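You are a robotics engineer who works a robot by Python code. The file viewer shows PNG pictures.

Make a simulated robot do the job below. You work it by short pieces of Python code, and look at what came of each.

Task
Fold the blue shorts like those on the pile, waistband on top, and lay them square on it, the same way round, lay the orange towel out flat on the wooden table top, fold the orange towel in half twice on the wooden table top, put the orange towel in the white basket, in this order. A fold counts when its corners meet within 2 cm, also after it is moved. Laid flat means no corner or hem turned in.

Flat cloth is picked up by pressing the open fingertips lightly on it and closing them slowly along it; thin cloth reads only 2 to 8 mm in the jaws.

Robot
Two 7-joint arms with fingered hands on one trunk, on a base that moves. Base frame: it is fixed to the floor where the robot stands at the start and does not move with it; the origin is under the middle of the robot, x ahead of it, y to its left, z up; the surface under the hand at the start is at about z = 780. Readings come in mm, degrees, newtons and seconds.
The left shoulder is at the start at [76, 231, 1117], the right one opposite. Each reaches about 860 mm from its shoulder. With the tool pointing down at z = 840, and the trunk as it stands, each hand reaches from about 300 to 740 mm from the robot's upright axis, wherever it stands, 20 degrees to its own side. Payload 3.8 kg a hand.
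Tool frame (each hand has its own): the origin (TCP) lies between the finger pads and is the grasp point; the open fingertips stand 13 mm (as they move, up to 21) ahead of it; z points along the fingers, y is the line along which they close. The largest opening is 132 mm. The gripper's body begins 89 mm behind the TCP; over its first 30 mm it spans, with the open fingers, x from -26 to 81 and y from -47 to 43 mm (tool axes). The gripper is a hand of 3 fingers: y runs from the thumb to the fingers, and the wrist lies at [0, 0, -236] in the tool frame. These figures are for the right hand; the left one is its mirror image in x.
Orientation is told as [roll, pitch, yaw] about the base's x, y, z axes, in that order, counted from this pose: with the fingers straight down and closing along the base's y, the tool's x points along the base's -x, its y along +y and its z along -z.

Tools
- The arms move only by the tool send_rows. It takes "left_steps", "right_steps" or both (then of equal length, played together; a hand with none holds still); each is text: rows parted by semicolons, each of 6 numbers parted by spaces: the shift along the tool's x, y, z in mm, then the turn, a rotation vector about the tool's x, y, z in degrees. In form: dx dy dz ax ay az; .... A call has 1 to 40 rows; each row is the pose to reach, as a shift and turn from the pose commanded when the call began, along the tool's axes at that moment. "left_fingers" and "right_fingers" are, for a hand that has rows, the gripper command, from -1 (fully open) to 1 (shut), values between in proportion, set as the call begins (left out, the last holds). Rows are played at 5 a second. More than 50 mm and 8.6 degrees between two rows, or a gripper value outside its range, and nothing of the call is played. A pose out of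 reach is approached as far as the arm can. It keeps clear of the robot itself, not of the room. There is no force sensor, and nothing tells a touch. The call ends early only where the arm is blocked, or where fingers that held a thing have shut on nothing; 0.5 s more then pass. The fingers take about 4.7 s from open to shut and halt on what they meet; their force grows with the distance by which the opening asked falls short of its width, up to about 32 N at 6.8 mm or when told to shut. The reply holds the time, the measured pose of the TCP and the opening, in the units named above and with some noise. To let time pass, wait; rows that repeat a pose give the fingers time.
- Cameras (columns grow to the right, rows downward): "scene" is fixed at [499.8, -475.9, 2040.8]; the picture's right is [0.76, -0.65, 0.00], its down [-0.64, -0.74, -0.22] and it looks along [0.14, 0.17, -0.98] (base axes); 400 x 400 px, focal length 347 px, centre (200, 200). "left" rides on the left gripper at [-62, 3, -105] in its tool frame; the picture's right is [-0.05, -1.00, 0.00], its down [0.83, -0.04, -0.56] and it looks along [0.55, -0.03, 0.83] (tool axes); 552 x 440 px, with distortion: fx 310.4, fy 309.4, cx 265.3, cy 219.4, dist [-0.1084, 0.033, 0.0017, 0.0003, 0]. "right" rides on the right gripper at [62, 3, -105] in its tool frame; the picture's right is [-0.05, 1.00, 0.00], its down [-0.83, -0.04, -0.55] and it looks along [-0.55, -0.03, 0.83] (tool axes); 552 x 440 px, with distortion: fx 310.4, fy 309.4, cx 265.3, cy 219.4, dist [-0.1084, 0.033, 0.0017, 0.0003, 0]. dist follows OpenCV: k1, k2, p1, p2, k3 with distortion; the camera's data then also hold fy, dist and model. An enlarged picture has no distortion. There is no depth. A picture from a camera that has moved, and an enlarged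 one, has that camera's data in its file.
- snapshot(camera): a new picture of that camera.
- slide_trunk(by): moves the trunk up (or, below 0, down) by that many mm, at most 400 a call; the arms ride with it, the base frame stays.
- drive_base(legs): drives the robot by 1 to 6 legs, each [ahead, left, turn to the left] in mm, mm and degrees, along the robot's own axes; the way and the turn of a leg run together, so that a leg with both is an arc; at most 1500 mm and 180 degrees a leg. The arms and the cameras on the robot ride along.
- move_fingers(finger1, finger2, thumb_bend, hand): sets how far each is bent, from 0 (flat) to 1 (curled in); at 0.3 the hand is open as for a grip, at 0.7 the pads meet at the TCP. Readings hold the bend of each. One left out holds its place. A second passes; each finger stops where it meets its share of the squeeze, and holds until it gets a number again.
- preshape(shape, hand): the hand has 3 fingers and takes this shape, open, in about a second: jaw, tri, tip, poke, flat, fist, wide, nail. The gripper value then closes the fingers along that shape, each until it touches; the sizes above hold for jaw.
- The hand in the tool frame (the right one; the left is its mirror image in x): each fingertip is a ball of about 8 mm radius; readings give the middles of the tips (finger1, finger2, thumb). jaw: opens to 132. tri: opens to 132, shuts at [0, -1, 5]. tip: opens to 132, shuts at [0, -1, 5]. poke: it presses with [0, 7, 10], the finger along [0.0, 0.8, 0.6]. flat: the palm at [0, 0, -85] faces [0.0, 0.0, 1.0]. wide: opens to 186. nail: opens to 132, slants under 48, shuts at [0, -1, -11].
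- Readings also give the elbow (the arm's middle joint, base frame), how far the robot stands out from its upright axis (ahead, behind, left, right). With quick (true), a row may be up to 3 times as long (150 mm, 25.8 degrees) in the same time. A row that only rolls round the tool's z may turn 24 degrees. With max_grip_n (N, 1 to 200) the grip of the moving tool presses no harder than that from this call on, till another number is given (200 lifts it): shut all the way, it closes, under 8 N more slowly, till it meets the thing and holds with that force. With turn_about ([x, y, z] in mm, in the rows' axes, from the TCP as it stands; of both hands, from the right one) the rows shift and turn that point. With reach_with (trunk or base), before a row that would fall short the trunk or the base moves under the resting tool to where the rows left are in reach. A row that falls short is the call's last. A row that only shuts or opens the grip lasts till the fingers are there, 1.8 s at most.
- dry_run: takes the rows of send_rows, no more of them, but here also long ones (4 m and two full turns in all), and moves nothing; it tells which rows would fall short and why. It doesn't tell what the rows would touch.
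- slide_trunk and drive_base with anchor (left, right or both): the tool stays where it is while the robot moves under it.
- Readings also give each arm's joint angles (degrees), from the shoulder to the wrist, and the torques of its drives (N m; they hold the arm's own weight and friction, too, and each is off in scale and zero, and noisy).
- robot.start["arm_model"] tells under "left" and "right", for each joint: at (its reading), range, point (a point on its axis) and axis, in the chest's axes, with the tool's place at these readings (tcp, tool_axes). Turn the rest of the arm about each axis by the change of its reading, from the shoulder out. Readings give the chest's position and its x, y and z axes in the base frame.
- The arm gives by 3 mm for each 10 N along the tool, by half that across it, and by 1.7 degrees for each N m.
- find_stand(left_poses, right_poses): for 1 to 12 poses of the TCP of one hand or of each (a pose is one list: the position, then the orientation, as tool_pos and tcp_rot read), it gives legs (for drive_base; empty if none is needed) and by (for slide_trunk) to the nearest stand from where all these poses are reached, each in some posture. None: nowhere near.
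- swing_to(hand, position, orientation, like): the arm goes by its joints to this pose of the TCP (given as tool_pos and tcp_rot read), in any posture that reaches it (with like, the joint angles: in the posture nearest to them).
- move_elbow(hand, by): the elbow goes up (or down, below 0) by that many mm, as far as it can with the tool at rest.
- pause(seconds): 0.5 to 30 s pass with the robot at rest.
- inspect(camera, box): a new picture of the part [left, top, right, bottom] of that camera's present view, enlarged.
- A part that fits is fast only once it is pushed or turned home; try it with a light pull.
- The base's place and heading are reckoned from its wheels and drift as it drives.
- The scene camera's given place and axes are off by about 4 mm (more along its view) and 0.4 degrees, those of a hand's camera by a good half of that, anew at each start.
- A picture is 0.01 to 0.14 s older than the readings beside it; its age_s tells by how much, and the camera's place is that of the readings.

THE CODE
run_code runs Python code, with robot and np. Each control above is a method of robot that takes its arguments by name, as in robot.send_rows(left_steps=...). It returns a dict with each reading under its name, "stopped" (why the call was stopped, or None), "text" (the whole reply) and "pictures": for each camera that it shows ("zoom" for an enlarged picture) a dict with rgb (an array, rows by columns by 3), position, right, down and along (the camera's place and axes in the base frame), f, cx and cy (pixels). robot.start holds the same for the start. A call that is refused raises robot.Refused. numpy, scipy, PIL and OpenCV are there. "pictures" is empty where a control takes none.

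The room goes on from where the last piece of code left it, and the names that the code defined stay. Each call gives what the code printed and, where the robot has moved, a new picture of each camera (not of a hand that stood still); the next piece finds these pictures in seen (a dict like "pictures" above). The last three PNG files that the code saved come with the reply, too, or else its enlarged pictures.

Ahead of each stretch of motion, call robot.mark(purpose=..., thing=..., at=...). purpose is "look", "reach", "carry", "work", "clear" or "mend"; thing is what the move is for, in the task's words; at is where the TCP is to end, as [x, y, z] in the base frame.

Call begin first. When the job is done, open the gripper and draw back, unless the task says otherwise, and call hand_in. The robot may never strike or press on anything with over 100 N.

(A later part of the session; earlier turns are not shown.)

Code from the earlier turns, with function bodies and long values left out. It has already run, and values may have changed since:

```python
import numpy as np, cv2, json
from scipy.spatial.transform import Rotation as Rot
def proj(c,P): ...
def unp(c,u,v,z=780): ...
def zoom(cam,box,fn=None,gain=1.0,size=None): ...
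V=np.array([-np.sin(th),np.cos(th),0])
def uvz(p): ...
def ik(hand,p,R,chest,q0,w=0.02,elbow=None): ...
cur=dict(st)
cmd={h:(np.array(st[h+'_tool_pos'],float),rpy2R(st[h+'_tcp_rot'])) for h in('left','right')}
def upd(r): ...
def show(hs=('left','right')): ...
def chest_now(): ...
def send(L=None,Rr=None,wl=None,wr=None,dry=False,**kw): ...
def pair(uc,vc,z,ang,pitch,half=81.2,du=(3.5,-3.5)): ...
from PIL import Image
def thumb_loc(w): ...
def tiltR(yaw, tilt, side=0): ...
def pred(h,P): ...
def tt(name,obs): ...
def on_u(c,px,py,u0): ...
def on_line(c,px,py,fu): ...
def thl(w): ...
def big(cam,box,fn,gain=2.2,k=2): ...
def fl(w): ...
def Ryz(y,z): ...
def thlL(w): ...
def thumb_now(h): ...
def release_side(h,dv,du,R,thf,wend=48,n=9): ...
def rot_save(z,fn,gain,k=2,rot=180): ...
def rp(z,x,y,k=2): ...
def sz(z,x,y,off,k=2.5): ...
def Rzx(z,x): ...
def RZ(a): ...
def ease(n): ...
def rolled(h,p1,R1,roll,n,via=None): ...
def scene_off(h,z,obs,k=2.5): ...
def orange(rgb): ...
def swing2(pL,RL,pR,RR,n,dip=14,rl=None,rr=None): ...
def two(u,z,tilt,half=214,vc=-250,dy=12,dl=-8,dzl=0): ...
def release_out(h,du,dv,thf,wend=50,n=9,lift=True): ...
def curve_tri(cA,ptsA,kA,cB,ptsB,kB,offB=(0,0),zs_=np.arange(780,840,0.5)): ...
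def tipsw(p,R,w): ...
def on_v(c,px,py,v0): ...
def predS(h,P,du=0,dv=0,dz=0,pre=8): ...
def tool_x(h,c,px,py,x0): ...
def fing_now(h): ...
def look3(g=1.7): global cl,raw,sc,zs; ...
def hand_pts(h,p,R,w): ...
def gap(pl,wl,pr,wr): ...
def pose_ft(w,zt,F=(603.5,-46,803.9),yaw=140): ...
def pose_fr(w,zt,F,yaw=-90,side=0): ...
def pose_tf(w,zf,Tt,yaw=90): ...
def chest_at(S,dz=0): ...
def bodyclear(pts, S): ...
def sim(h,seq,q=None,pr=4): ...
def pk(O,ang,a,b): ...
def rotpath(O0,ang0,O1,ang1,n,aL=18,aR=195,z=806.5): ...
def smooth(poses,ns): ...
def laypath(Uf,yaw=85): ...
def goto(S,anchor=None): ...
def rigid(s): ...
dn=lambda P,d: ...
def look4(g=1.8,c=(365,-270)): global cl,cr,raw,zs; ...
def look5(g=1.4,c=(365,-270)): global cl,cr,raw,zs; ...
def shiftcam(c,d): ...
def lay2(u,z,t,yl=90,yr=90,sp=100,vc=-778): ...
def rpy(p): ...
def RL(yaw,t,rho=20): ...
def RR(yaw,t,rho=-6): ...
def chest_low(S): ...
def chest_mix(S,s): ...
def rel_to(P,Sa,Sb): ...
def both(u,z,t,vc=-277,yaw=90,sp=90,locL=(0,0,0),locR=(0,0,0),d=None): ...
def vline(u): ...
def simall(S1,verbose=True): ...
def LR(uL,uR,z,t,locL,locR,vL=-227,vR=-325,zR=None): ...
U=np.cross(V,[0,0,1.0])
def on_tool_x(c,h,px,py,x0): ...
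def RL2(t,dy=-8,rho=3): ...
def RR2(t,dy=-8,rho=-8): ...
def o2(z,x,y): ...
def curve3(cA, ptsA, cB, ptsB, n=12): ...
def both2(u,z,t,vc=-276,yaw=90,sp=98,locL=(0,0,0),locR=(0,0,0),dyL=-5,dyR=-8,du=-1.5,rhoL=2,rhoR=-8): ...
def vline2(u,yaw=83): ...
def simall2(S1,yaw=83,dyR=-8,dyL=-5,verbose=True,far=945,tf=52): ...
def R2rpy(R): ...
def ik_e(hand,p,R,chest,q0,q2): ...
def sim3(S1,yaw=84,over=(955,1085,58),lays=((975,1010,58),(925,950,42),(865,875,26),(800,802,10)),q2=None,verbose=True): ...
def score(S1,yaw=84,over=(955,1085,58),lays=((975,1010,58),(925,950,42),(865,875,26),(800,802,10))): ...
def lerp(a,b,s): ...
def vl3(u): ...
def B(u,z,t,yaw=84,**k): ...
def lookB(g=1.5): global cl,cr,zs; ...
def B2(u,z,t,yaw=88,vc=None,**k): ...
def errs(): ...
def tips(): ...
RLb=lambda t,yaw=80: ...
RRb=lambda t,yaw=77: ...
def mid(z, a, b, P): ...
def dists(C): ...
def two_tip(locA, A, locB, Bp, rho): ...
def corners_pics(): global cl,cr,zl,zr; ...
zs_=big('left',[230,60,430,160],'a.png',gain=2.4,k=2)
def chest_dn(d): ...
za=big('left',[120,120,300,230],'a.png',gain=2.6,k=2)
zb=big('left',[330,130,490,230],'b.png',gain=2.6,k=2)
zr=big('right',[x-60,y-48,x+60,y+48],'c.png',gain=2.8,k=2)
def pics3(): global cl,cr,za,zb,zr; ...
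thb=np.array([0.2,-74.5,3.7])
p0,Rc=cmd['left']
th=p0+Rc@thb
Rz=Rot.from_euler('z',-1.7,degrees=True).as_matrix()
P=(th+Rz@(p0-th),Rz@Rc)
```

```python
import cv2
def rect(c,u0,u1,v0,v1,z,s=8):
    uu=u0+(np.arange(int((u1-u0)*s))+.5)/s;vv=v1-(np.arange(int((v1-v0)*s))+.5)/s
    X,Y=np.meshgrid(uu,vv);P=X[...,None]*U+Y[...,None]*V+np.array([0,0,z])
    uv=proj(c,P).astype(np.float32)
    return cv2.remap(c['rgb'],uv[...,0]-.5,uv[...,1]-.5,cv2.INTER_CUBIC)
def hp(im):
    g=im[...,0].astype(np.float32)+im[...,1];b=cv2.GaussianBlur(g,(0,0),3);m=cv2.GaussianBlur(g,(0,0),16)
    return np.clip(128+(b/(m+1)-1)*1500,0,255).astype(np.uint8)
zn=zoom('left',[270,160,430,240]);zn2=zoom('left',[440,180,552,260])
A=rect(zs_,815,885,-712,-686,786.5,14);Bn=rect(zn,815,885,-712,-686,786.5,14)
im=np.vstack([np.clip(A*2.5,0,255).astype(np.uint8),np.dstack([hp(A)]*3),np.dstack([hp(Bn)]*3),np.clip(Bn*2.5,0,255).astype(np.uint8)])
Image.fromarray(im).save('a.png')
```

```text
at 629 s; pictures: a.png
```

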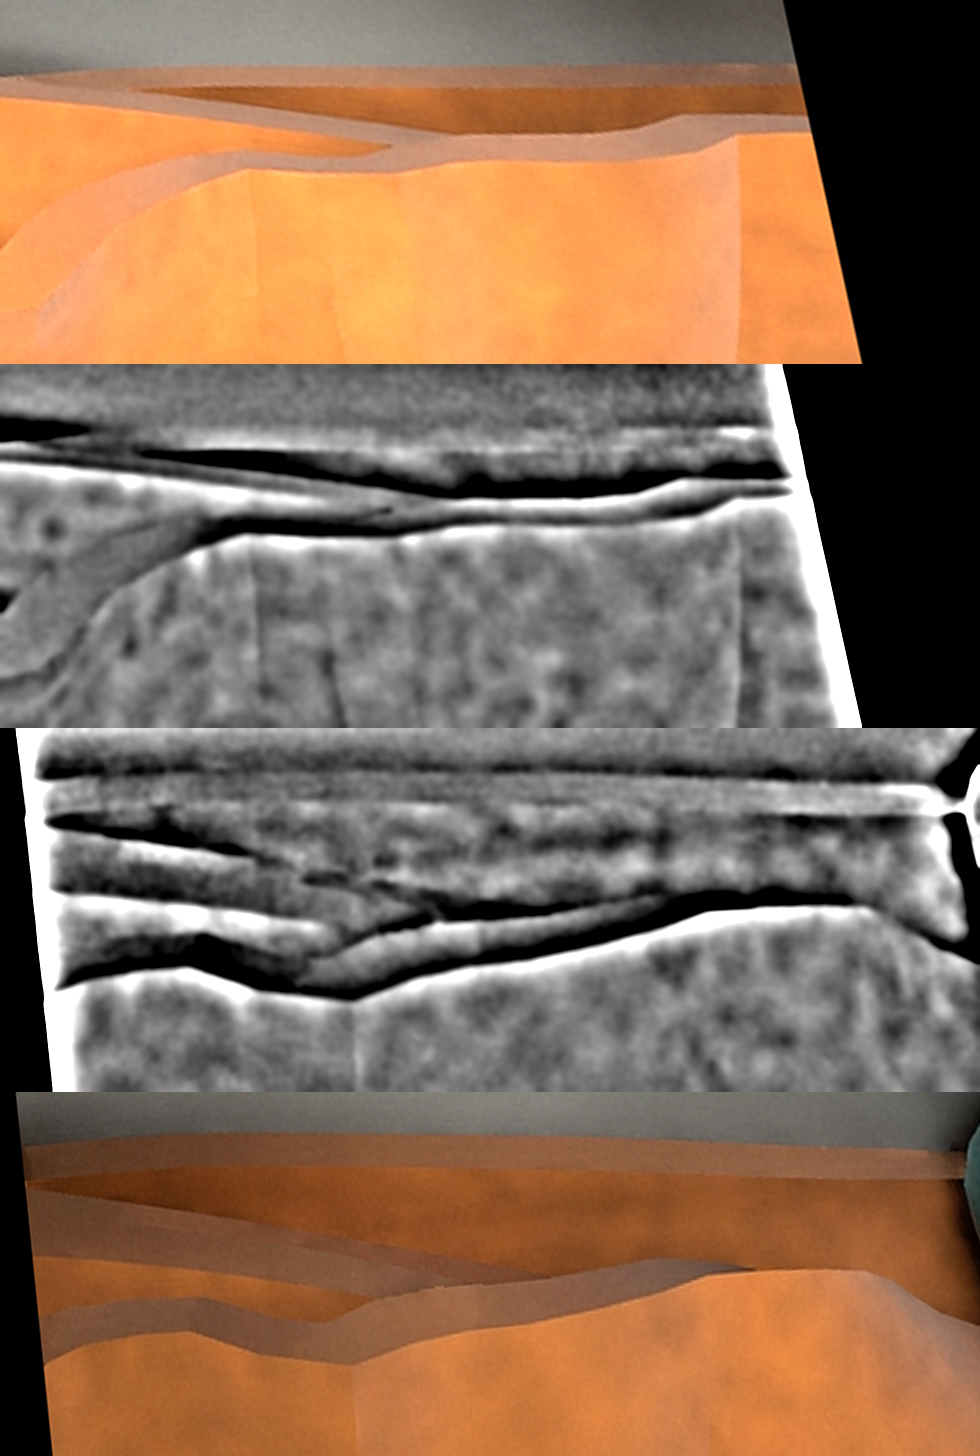

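```python
f1=np.array([-11.9,52,6.0]);thb=np.array([0.2,-74.8,3.7]);EL=np.array([1.0,0.3,1.3])
P,x,e=two_tip(f1,(763.3,-682.5,802.3),thb,(890,-688.6,798.6),1.5);print(x,e)
Pm=(cmd['left'][0]+np.array([0,0,4.5]),cmd['left'][1])
robot.mark(purpose='mend',thing='orange towel',at=P[0].tolist())
r=send(L=[Pm,P]);show(('left',));tips()
r=upd(robot.move_fingers(finger1=0.52,thumb_bend=0.42,hand='left'));show(('left',));tips();print(cur['left_bend']);pics3()
```

```text
[92.66695224 -2.86017379] [ 0.49528794 -0.02384576 -0.01446346]
t 629.7 stopped None base [161.3, -447.2, -31.2] chest [196.9, -469.4, 1056.7]
left uvz [ 816.4 -692.   805.7] err [1.3 0.1 1. ] 0.4 w 110.6 q [109.0, 10.0, -21.0, 25.0, 38.0, -100.0, -125.0] elb [ 632. -461. 1019.]
   tips [[-11.3, 52.0, 5.2], [12.0, 73.6, 4.9], [-0.1, -73.2, 3.4]] tq [19.53, 3.1, 1.7, 5.78, 0.03, -0.1, 0.07]
left [[763.8, -683.0, 802.6], [743.2, -707.1, 804.4], [889.3, -689.0, 799.0]]
right [[739.2, -810.8, 819.5], [744.2, -786.4, 821.8], [808.7, -814.2, 828.4]]
t 630.9 stopped None base [161.4, -447.2, -31.2] chest [197.1, -469.3, 1056.7]
left uvz [ 816.4 -692.1  805.8] err [ 1.4 -0.   1.1] 0.4 w 95.8 q [109.0, 10.0, -21.0, 26.0, 38.0, -100.0, -125.0] elb [ 632. -461. 1019.]
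   tips [[-11.3, 38.0, 6.3], [12.0, 73.6, 4.9], [-0.9, -71.8, 4.0]] tq [19.15, 3.64, 1.95, 5.21, 0.09, 0.06, 0.02]
left [[777.7, -682.6, 801.0], [743.2, -707.2, 804.5], [887.9, -688.4, 798.5]]
right [[739.3, -810.6, 819.4], [744.3, -786.2, 821.7], [808.8, -814.0, 828.3]]
[0.51, 0.3, 0.34]
at 631 s; pictures: scene, left, a.png, b.png, c.png
```

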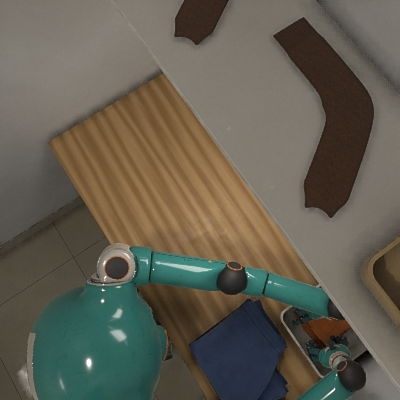

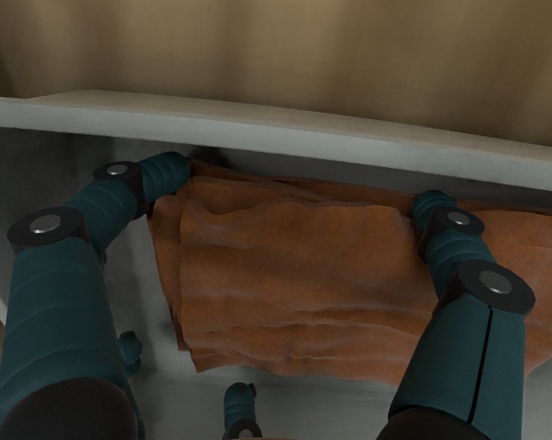

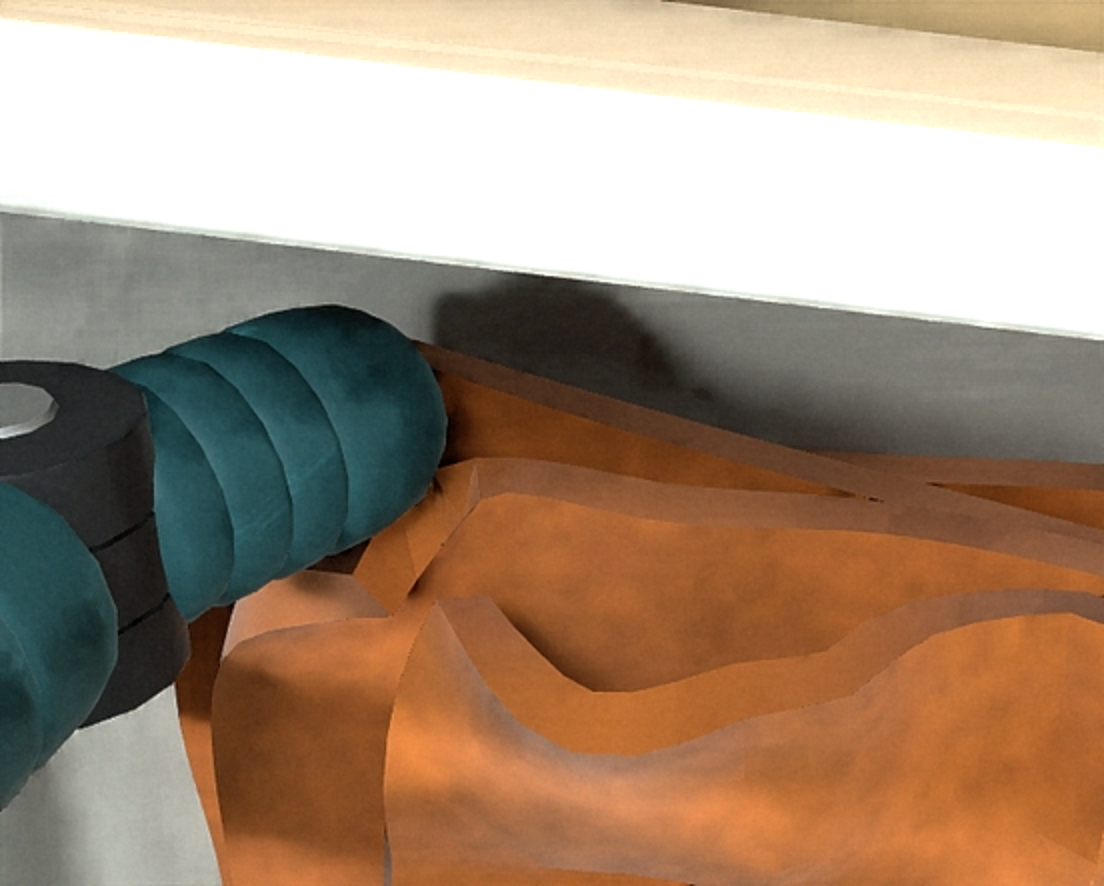

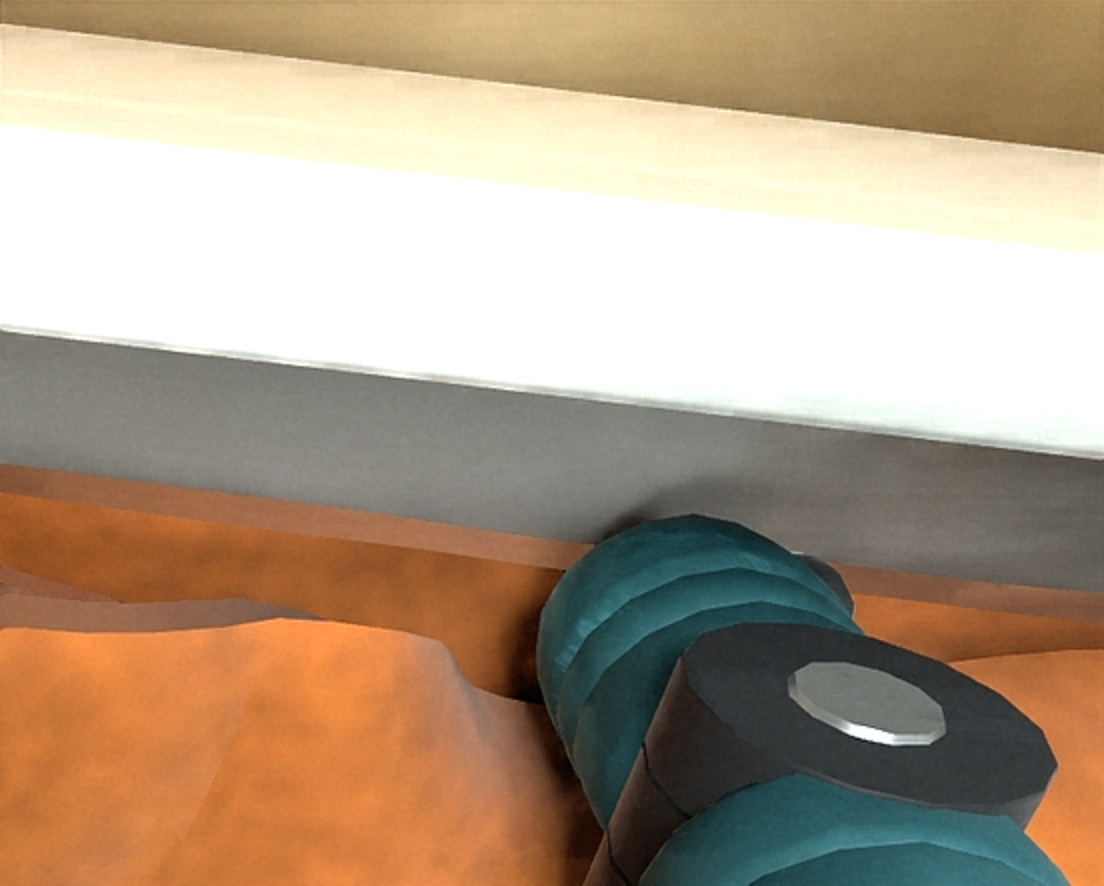

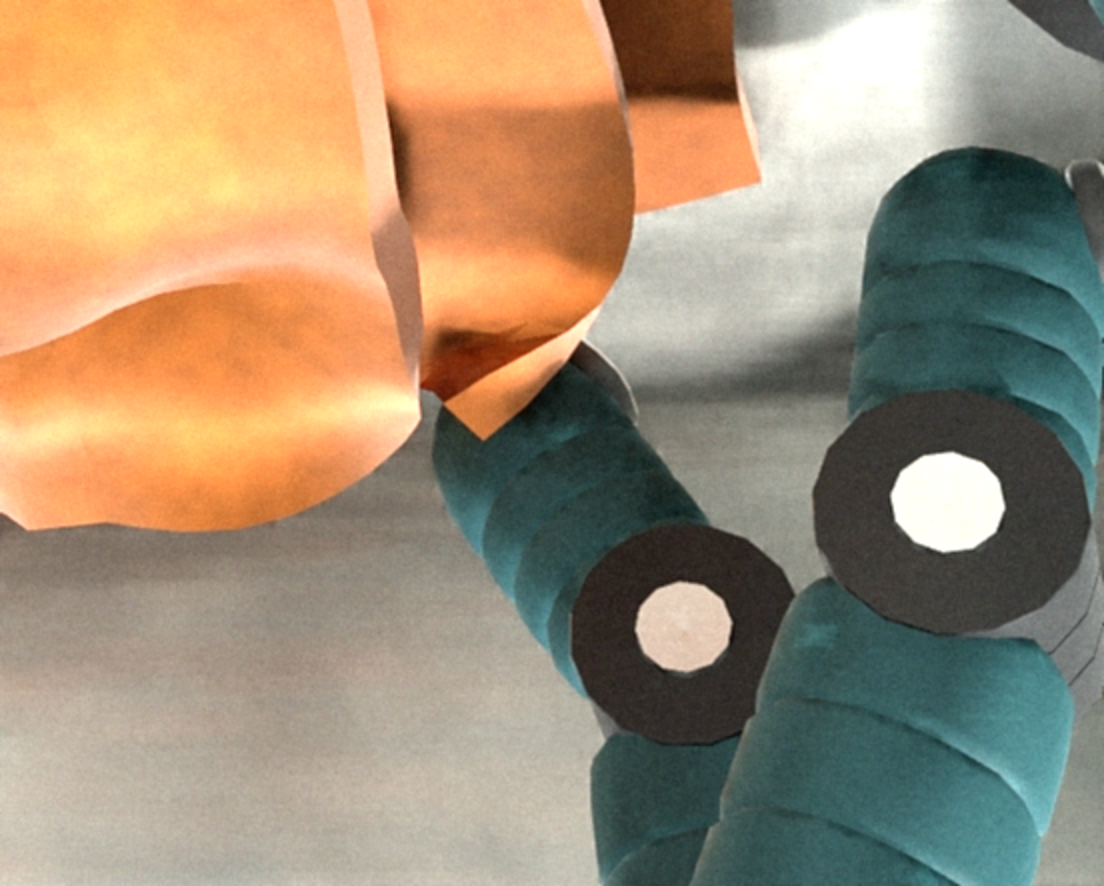

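```python
r=upd(robot.move_fingers(finger1=0.42,hand='left'));show(('left',));tips();print(cur['left_bend']);pics3()
```

```text
t 632.2 stopped None base [161.4, -447.2, -31.2] chest [197.1, -469.3, 1056.7]
left uvz [ 816.5 -692.1  805.9] err [ 1.5 -0.   1.2] 0.4 w 101.3 q [109.0, 10.0, -21.0, 26.0, 38.0, -100.0, -125.0] elb [ 632. -461. 1019.]
   tips [[-12.2, 53.5, 5.6], [12.0, 73.6, 4.9], [-0.1, -61.2, 3.5]] tq [19.6, 3.27, 1.8, 5.58, 0.02, 0.01, 0.07]
left [[762.3, -682.3, 802.4], [743.3, -707.2, 804.6], [877.4, -689.6, 799.6]]
right [[739.3, -810.6, 819.4], [744.3, -786.2, 821.7], [808.8, -814.0, 828.3]]
[0.42, 0.3, 0.37]
at 632 s; pictures: scene, left, a.png, b.png, c.png
```

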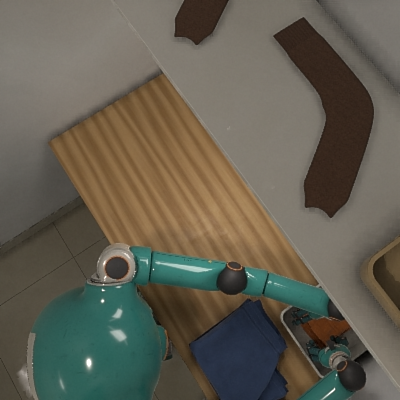

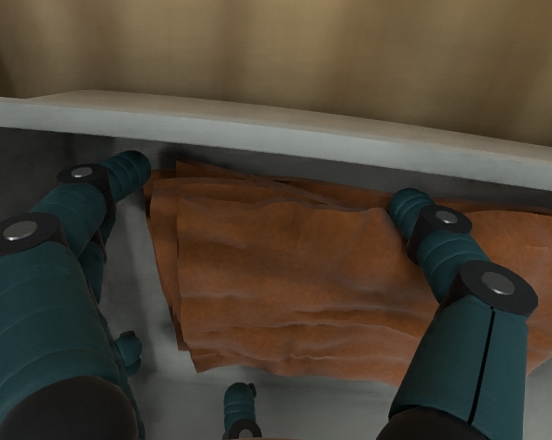

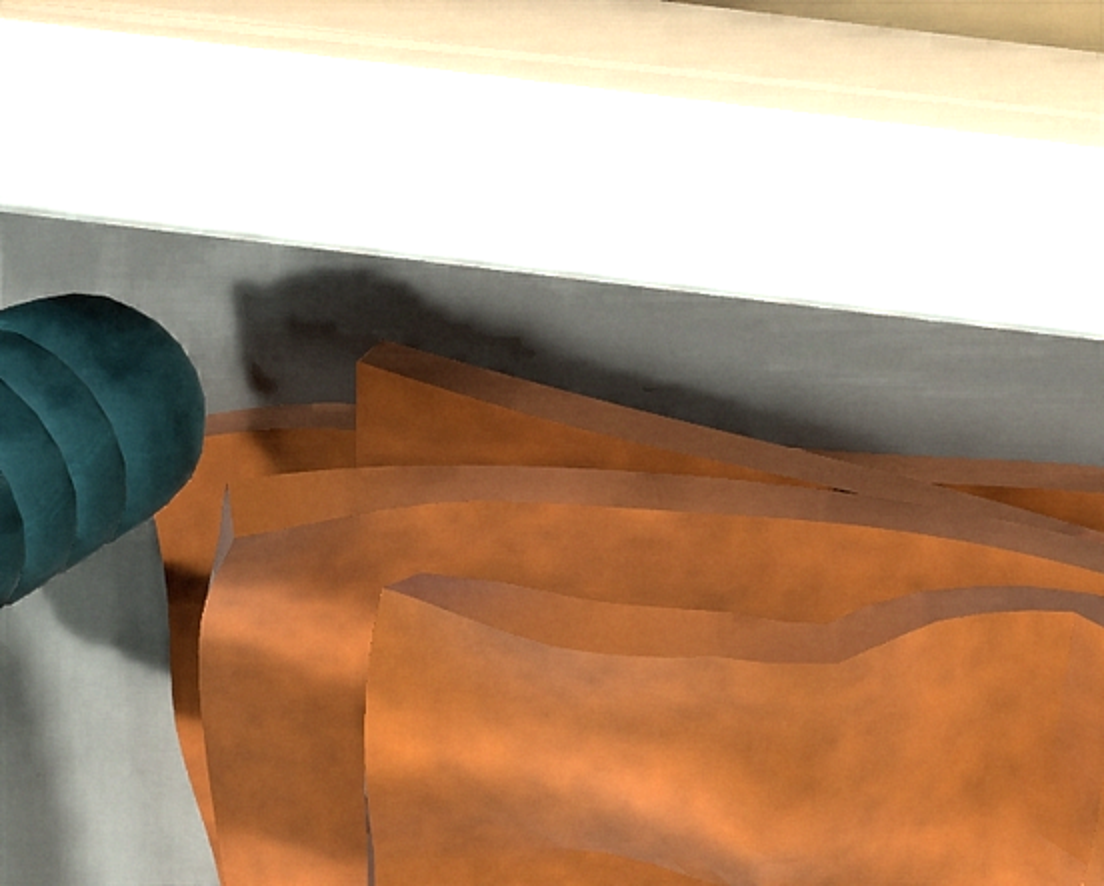

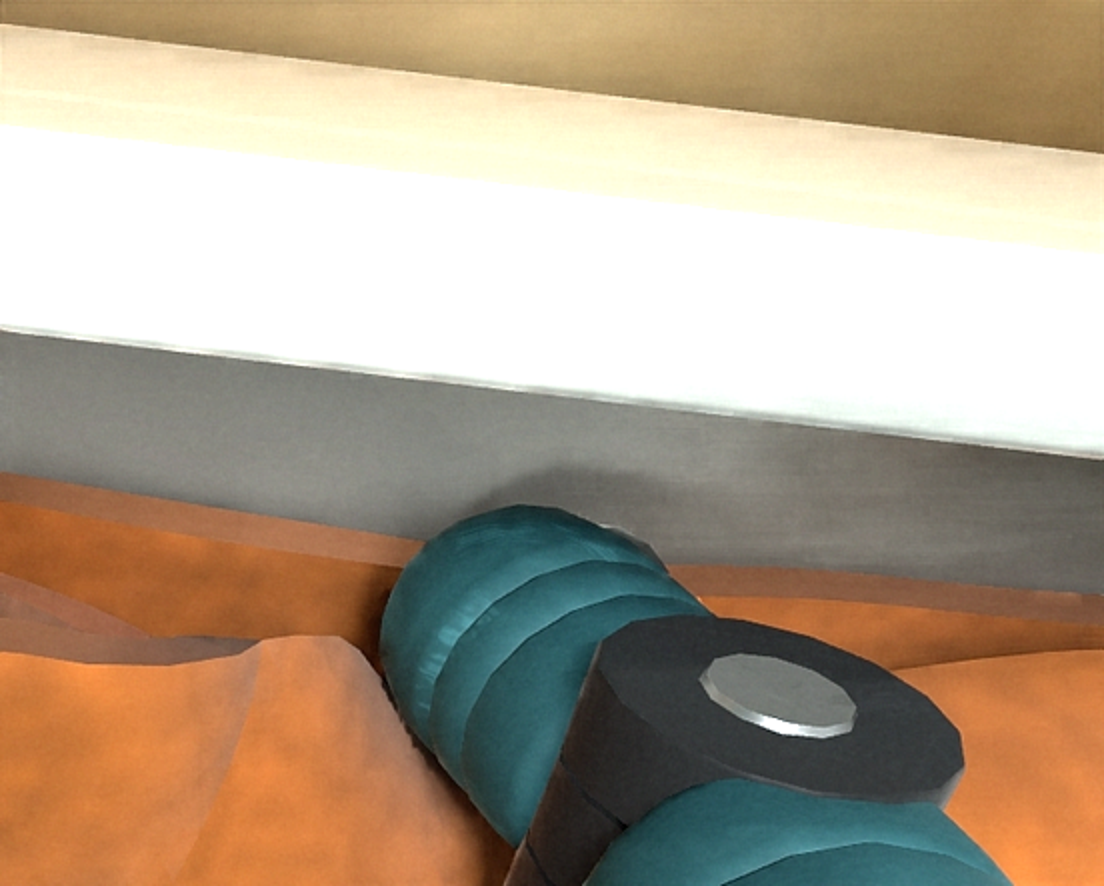

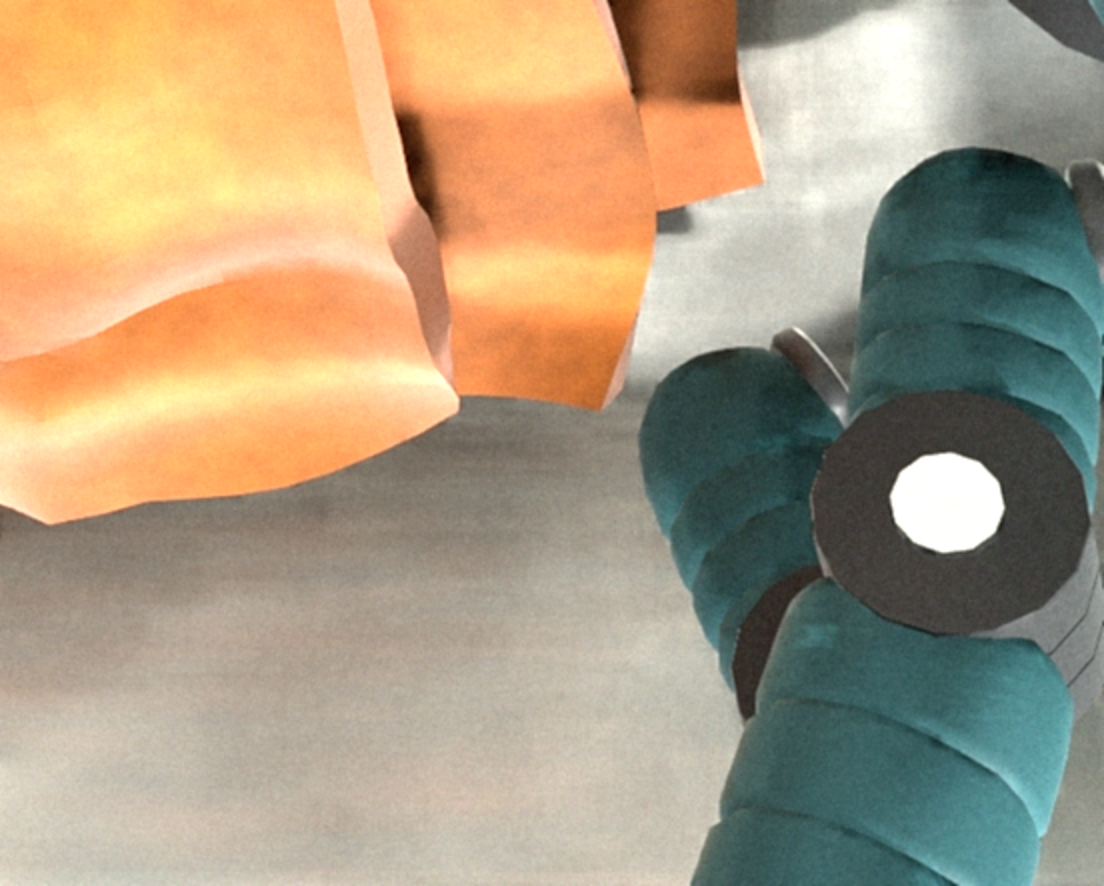

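```python
T3=tt('L3 top',[o2(za,233,540),o2(zr,603,408)])
T4=tt('L4 top',[o2(za,383,589),o2(zr,458,411)])
print('L1 (right cam)',[uvz(unp(zr,763/2,184/2,z)).round(1).tolist() for z in (786.2,788)])
print('L1 edge mid (left cam)',[uvz(unp(za,x/2,y/2,784.3)).round(1).tolist()[:2] for x,y in ((210,424),(280,417),(350,416),(900,467),(1090,478))],[uvz(unp(zb,x/2,y/2,784.3)).round(1).tolist()[:2] for x,y in ((100,498),(400,553),(720,580),(1050,604))])
print('L2',[uvz(unp(za,367/2,352/2,z)).round(1).tolist() for z in (788,790.5)],[uvz(unp(za,x/2,y/2,789.5)).round(1).tolist()[:2] for x,y in ((450,372),(550,398),(800,463),(1090,535))],[uvz(unp(zb,x/2,y/2,789.3)).round(1).tolist()[:2] for x,y in ((10,590),(130,635))])
print('L3 edge',[uvz(unp(za,x/2,y/2,797)).round(1).tolist()[:2] for x,y in ((300,498),(400,487),(500,484),(700,493))])
print(uvz(za['position']))
```

```text
L3 top [ 768.8 -693.2  802.4] [1.9 1.9]
L4 top [ 779.4 -695.2  803.3] [1.6 1.6]
L1 (right cam) [[753.1, -696.6, 786.2], [753.0, -699.0, 788.0]]
L1 edge mid (left cam) [[762.8, -694.5], [768.2, -693.3], [773.6, -692.6], [815.1, -692.0], [829.4, -691.3]] [[851.3, -692.1], [873.4, -694.0], [896.4, -693.4], [920.0, -692.6]]
L2 [[776.4, -685.5, 788.0], [777.2, -684.3, 790.5]] [[782.7, -685.6], [789.8, -686.8], [807.8, -689.9], [829.5, -693.3]] [[845.3, -697.4], [854.5, -700.1]]
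L3 edge [[773.7, -692.7], [780.8, -691.0], [787.8, -690.0], [801.5, -689.0]]
[ 814.37492677 -627.54408503  908.9       ]
at 632 s; pictures: none, as the robot has not moved
```

```python
f1=np.array([-12,53.5,5.8]);thb=np.array([0,-58,3.8]);EL=np.array([1.3,0.1,1.2])
P,x,e=two_tip(f1,(762,-675.5,803),thb,(874,-690,799),1.0);print(x,e)
r=send(L=lerp(cmd['left'],P,[0.6,1.0]))
r=upd(robot.move_fingers(finger1=0.535,hand='left'));show(('left',));tips();print(cur['left_bend']);pics3()
```

```text
[88.74999368 -3.1751763 ] [-0.83630887  0.10827219  0.02986836]
t 634.1 stopped None base [161.4, -447.2, -31.2] chest [197.1, -469.3, 1056.7]
left uvz [ 815.6 -688.2  805.9] err [1.5 0.5 1.1] 0.4 w 77.1 q [109.0, 10.0, -22.0, 27.0, 38.0, -101.0, -128.0] elb [ 634. -457. 1015.]
   tips [[-11.4, 36.9, 5.1], [12.0, 73.6, 4.9], [0.0, -55.9, 4.8]] tq [19.4, 2.91, 1.83, 5.57, 0.05, -0.02, 0.02]
left [[778.8, -676.1, 802.4], [741.7, -698.7, 804.8], [871.2, -689.5, 798.4]]
right [[739.3, -810.6, 819.4], [744.3, -786.2, 821.7], [808.8, -814.0, 828.3]]
[0.53, 0.3, 0.42]
at 634 s; pictures: scene, left, a.png, b.png, c.png
```

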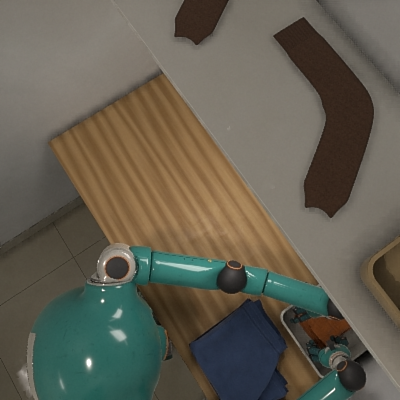

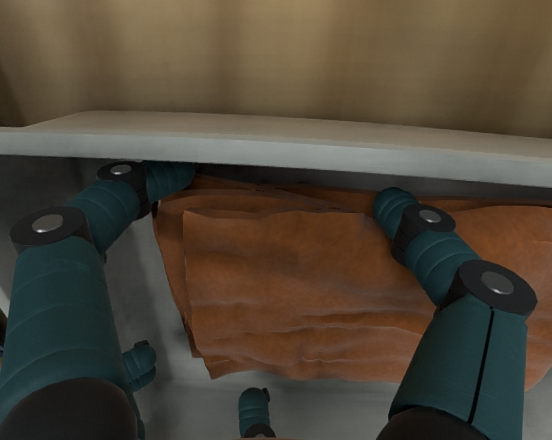

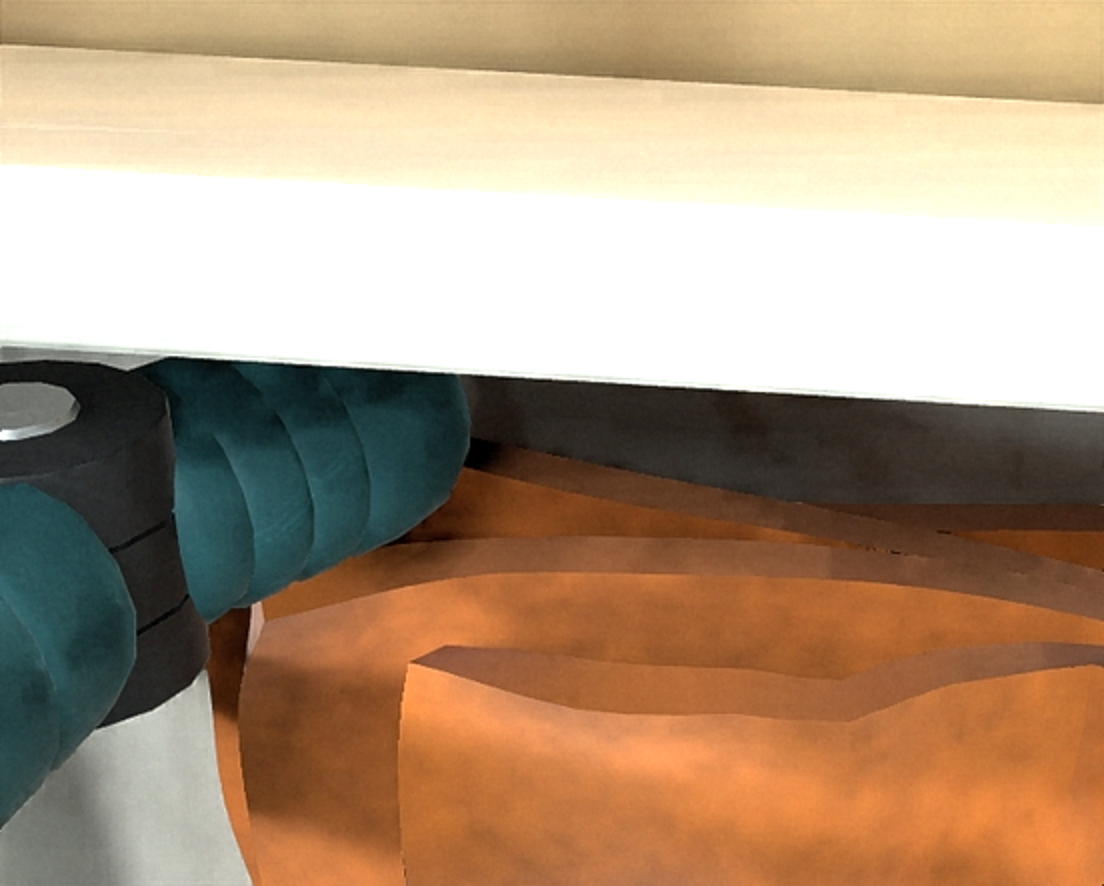

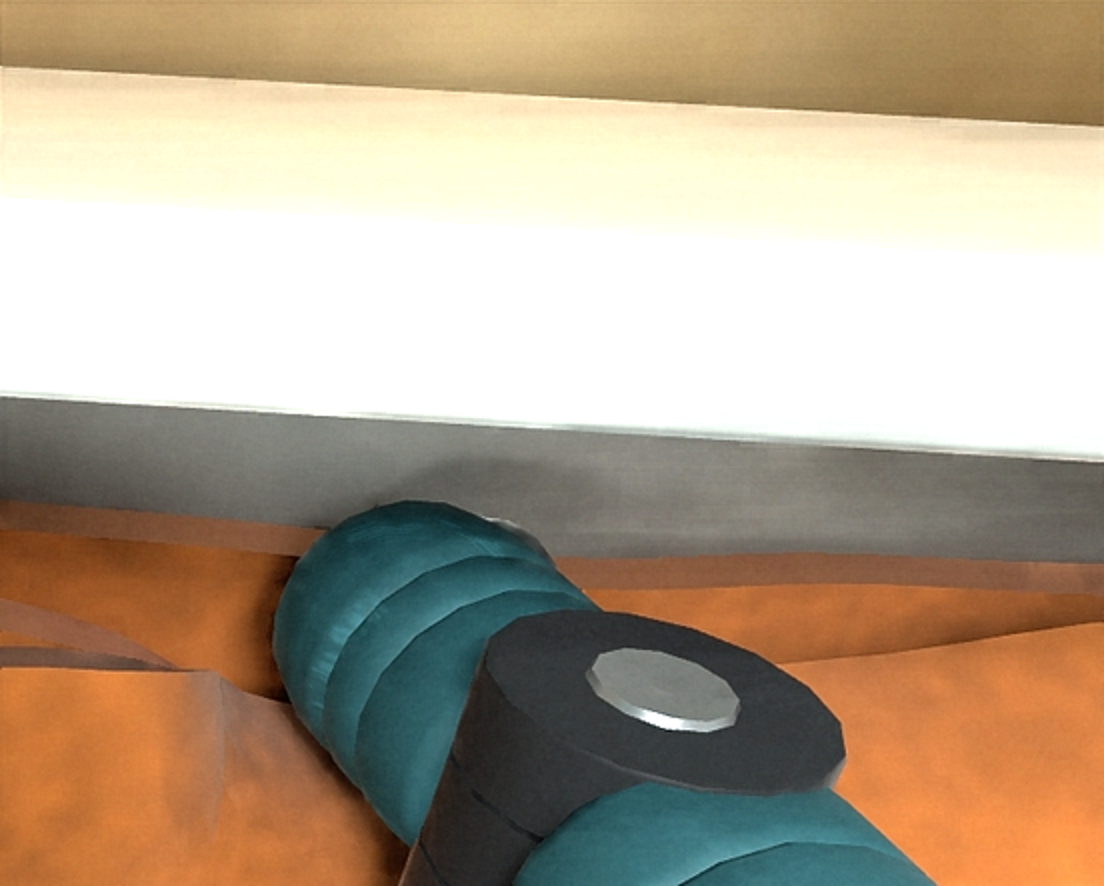

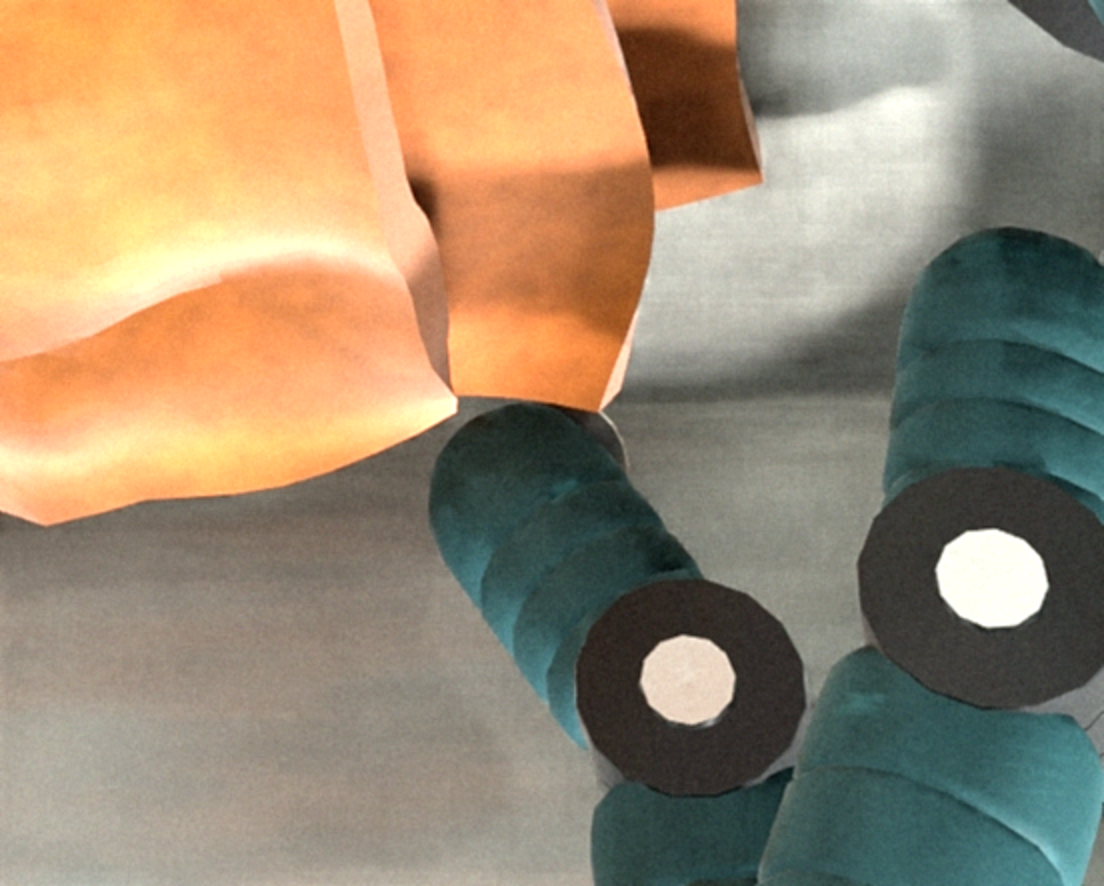

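```python
f1=np.array([-11.8,36.5,5.8]);thb=np.array([0,-55.7,4.4]);EL=np.array([1.3,0.2,1.2])
Pa,x,e=two_tip(f1,(781,-679.5,801),thb,(873,-691,797),1.5)
Pb,x,e=two_tip(f1,(781,-681.5,798.5),thb,(873,-691.3,794),1.5)
P,x,e=two_tip(f1,(781,-681.9,794.2),thb,(873,-691.3,790.3),1.5);print(x,e)
q,err,pts=ik('left',*P,chest_now(),np.array(cur['left_joint angles'],float),w=0.03);print(q.round(),err)
r=send(L=[Pa,Pb]+lerp(Pb,P,[0.6,1.0]));show(('left',));tips();pics3();zb0=zb;zr0=zr;za0=za
```

```text
[91.43970824 -3.49593231] [ 0.39897057 -0.0407644  -0.01691272]
[ 111.    8.  -21.   19.   38.  -97. -128.] 0.029386326853603446
t 635.1 stopped None base [161.3, -447.1, -31.2] chest [196.5, -469.1, 1056.8]
left uvz [ 818.4 -692.9  801.8] err [ 1.6 -0.1  4.9] 0.4 w 77.0 q [112.0, 8.0, -21.0, 18.0, 38.0, -96.0, -128.0] elb [ 627. -468. 1033.]
   tips [[-11.4, 36.9, 5.1], [12.0, 73.6, 4.9], [0.0, -55.9, 4.8]] tq [15.78, 1.96, 1.31, 4.76, 0.19, 0.21, 0.04]
left [[781.0, -682.4, 798.4], [744.9, -706.6, 801.4], [873.9, -691.9, 793.9]]
right [[738.9, -810.4, 819.8], [743.9, -786.0, 822.1], [808.4, -813.9, 828.7]]
at 635 s; pictures: scene, left, a.png, b.png, c.png
```

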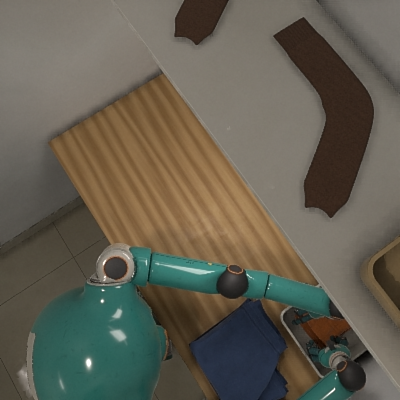

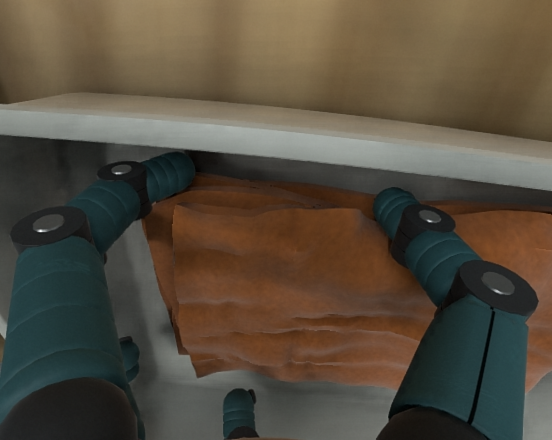

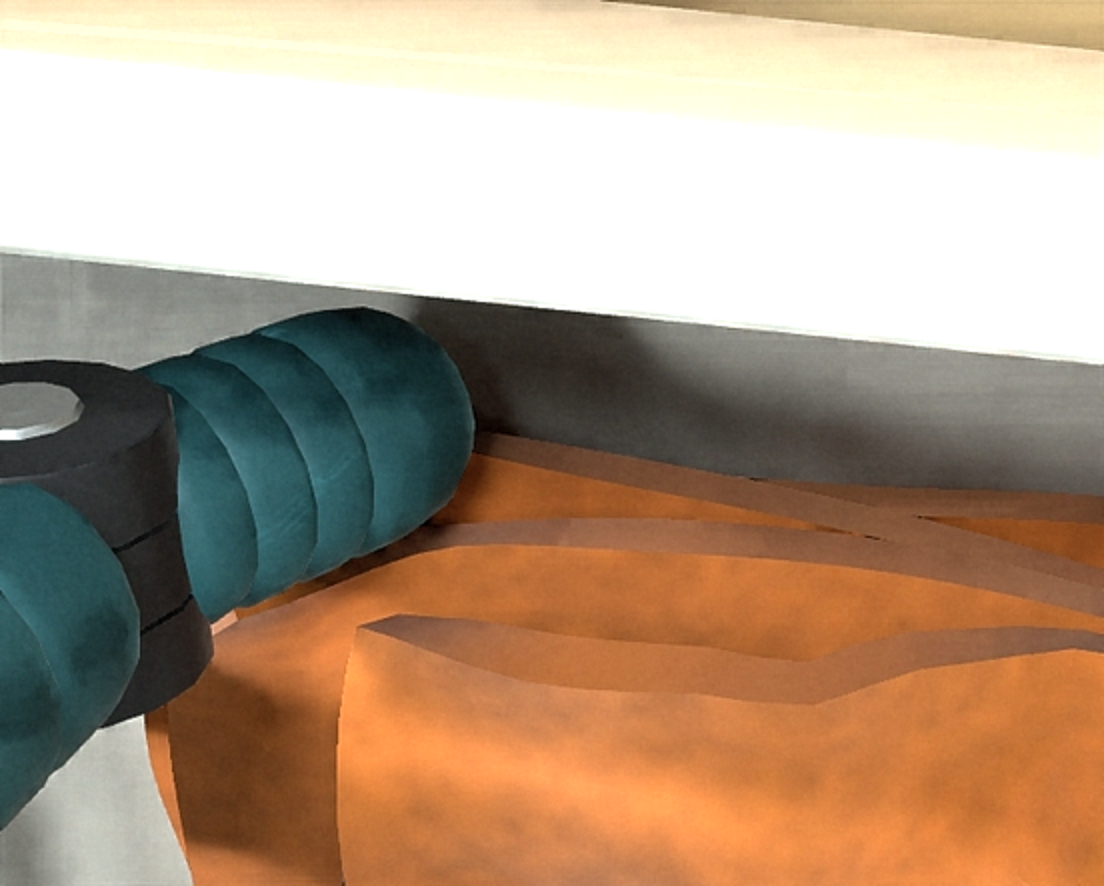

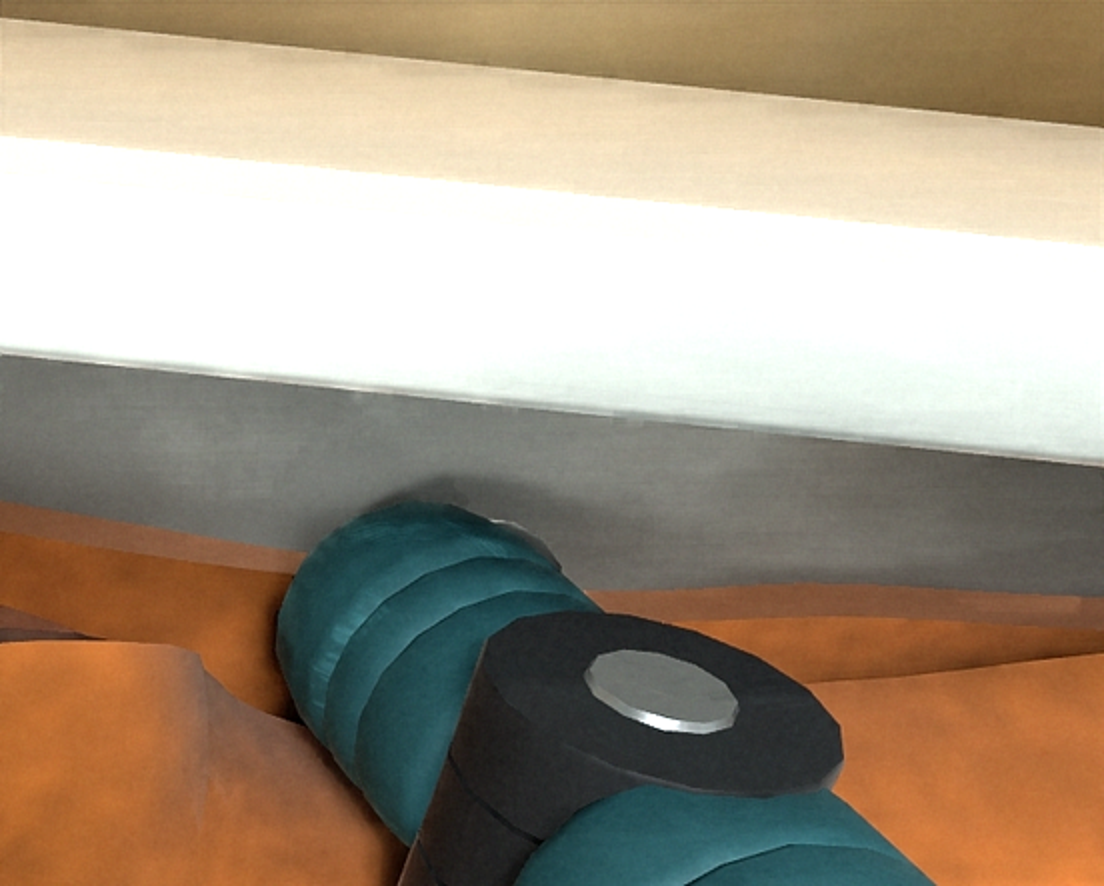

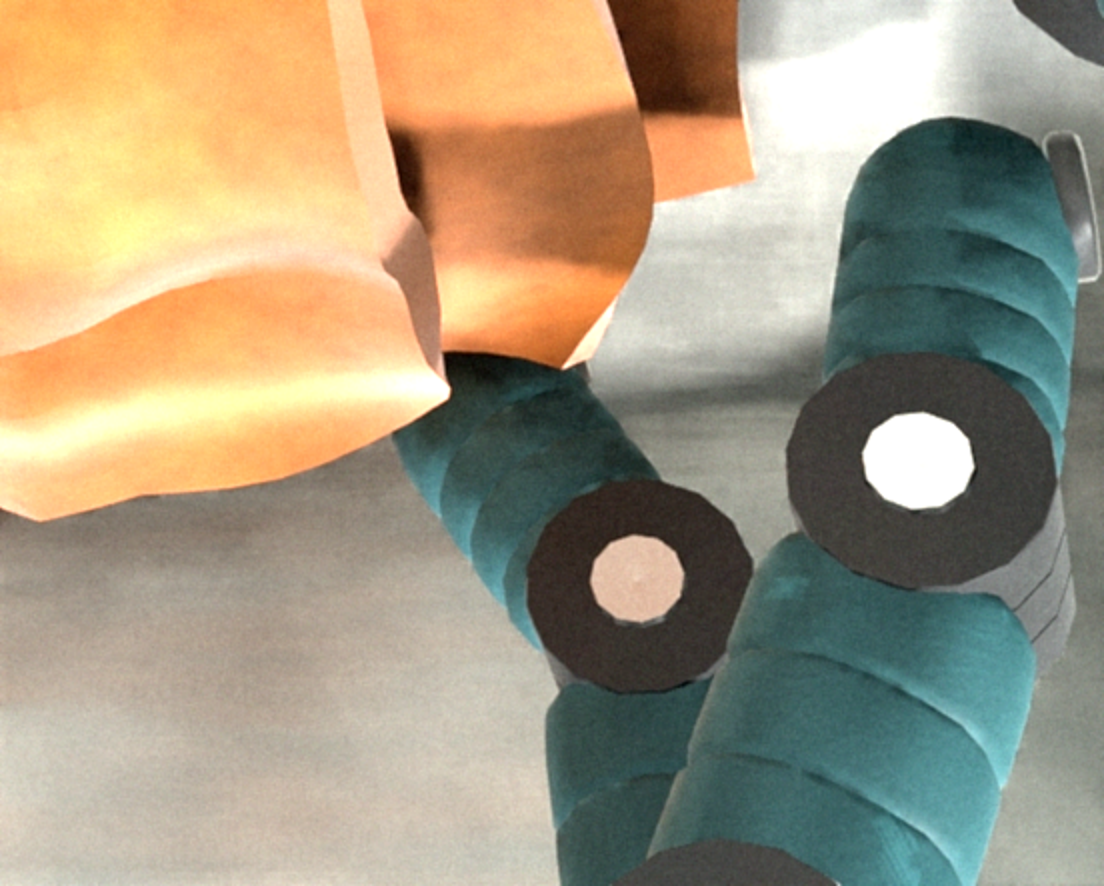

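```python
for z in (790,792): print('L2 top edge',z,[uvz(unp(za,x/2,y/2,z)).round(1).tolist()[:2] for x,y in ((475,455),(560,470),(700,497),(820,527))])
print('ball',[uvz(unp(za,360/2,422/2,z)).round(1).tolist() for z in (797.7,798.4)])
print('L1 top edge',[uvz(unp(za,x/2,y/2,786.5)).round(1).tolist()[:2] for x,y in ((930,518),(1090,522))],[uvz(unp(zb,x/2,y/2,786.5)).round(1).tolist()[:2] for x,y in ((10,532),(150,555),(285,571),(620,623),(800,617),(1050,626))])
print('thumb ball',uvz(unp(zb,425/2,648/2,793.9)).round(1))
print('L1 corner',uvz(unp(zr,753/2,180/2,786.2)).round(1))
```

```text
L2 top edge 790 [[787.3, -689.9], [793.2, -690.5], [803.1, -691.6], [811.7, -693.1]]
L2 top edge 792 [[787.8, -688.8], [793.7, -689.4], [803.4, -690.5], [811.8, -692.0]]
ball [[782.0, -684.1, 797.7], [782.2, -683.7, 798.4]]
L1 top edge [[819.4, -693.5], [831.0, -692.7]] [[845.7, -693.4], [855.4, -694.2], [864.7, -694.5], [888.2, -696.1], [899.8, -694.4], [916.2, -693.3]]
thumb ball [ 872.3 -695.   793.9]
L1 corner [ 754.  -697.9  786.2]
at 635 s; pictures: none, as the robot has not moved
```

```python
import inspect as _i
pics3()
print(tips())
```

```text
left [[781.0, -682.4, 798.4], [744.9, -706.6, 801.4], [873.9, -691.9, 793.9]]
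right [[738.9, -810.4, 819.8], [743.9, -786.0, 822.1], [808.4, -813.9, 828.7]]
None
at 635 s; pictures: a.png, b.png, c.png
```

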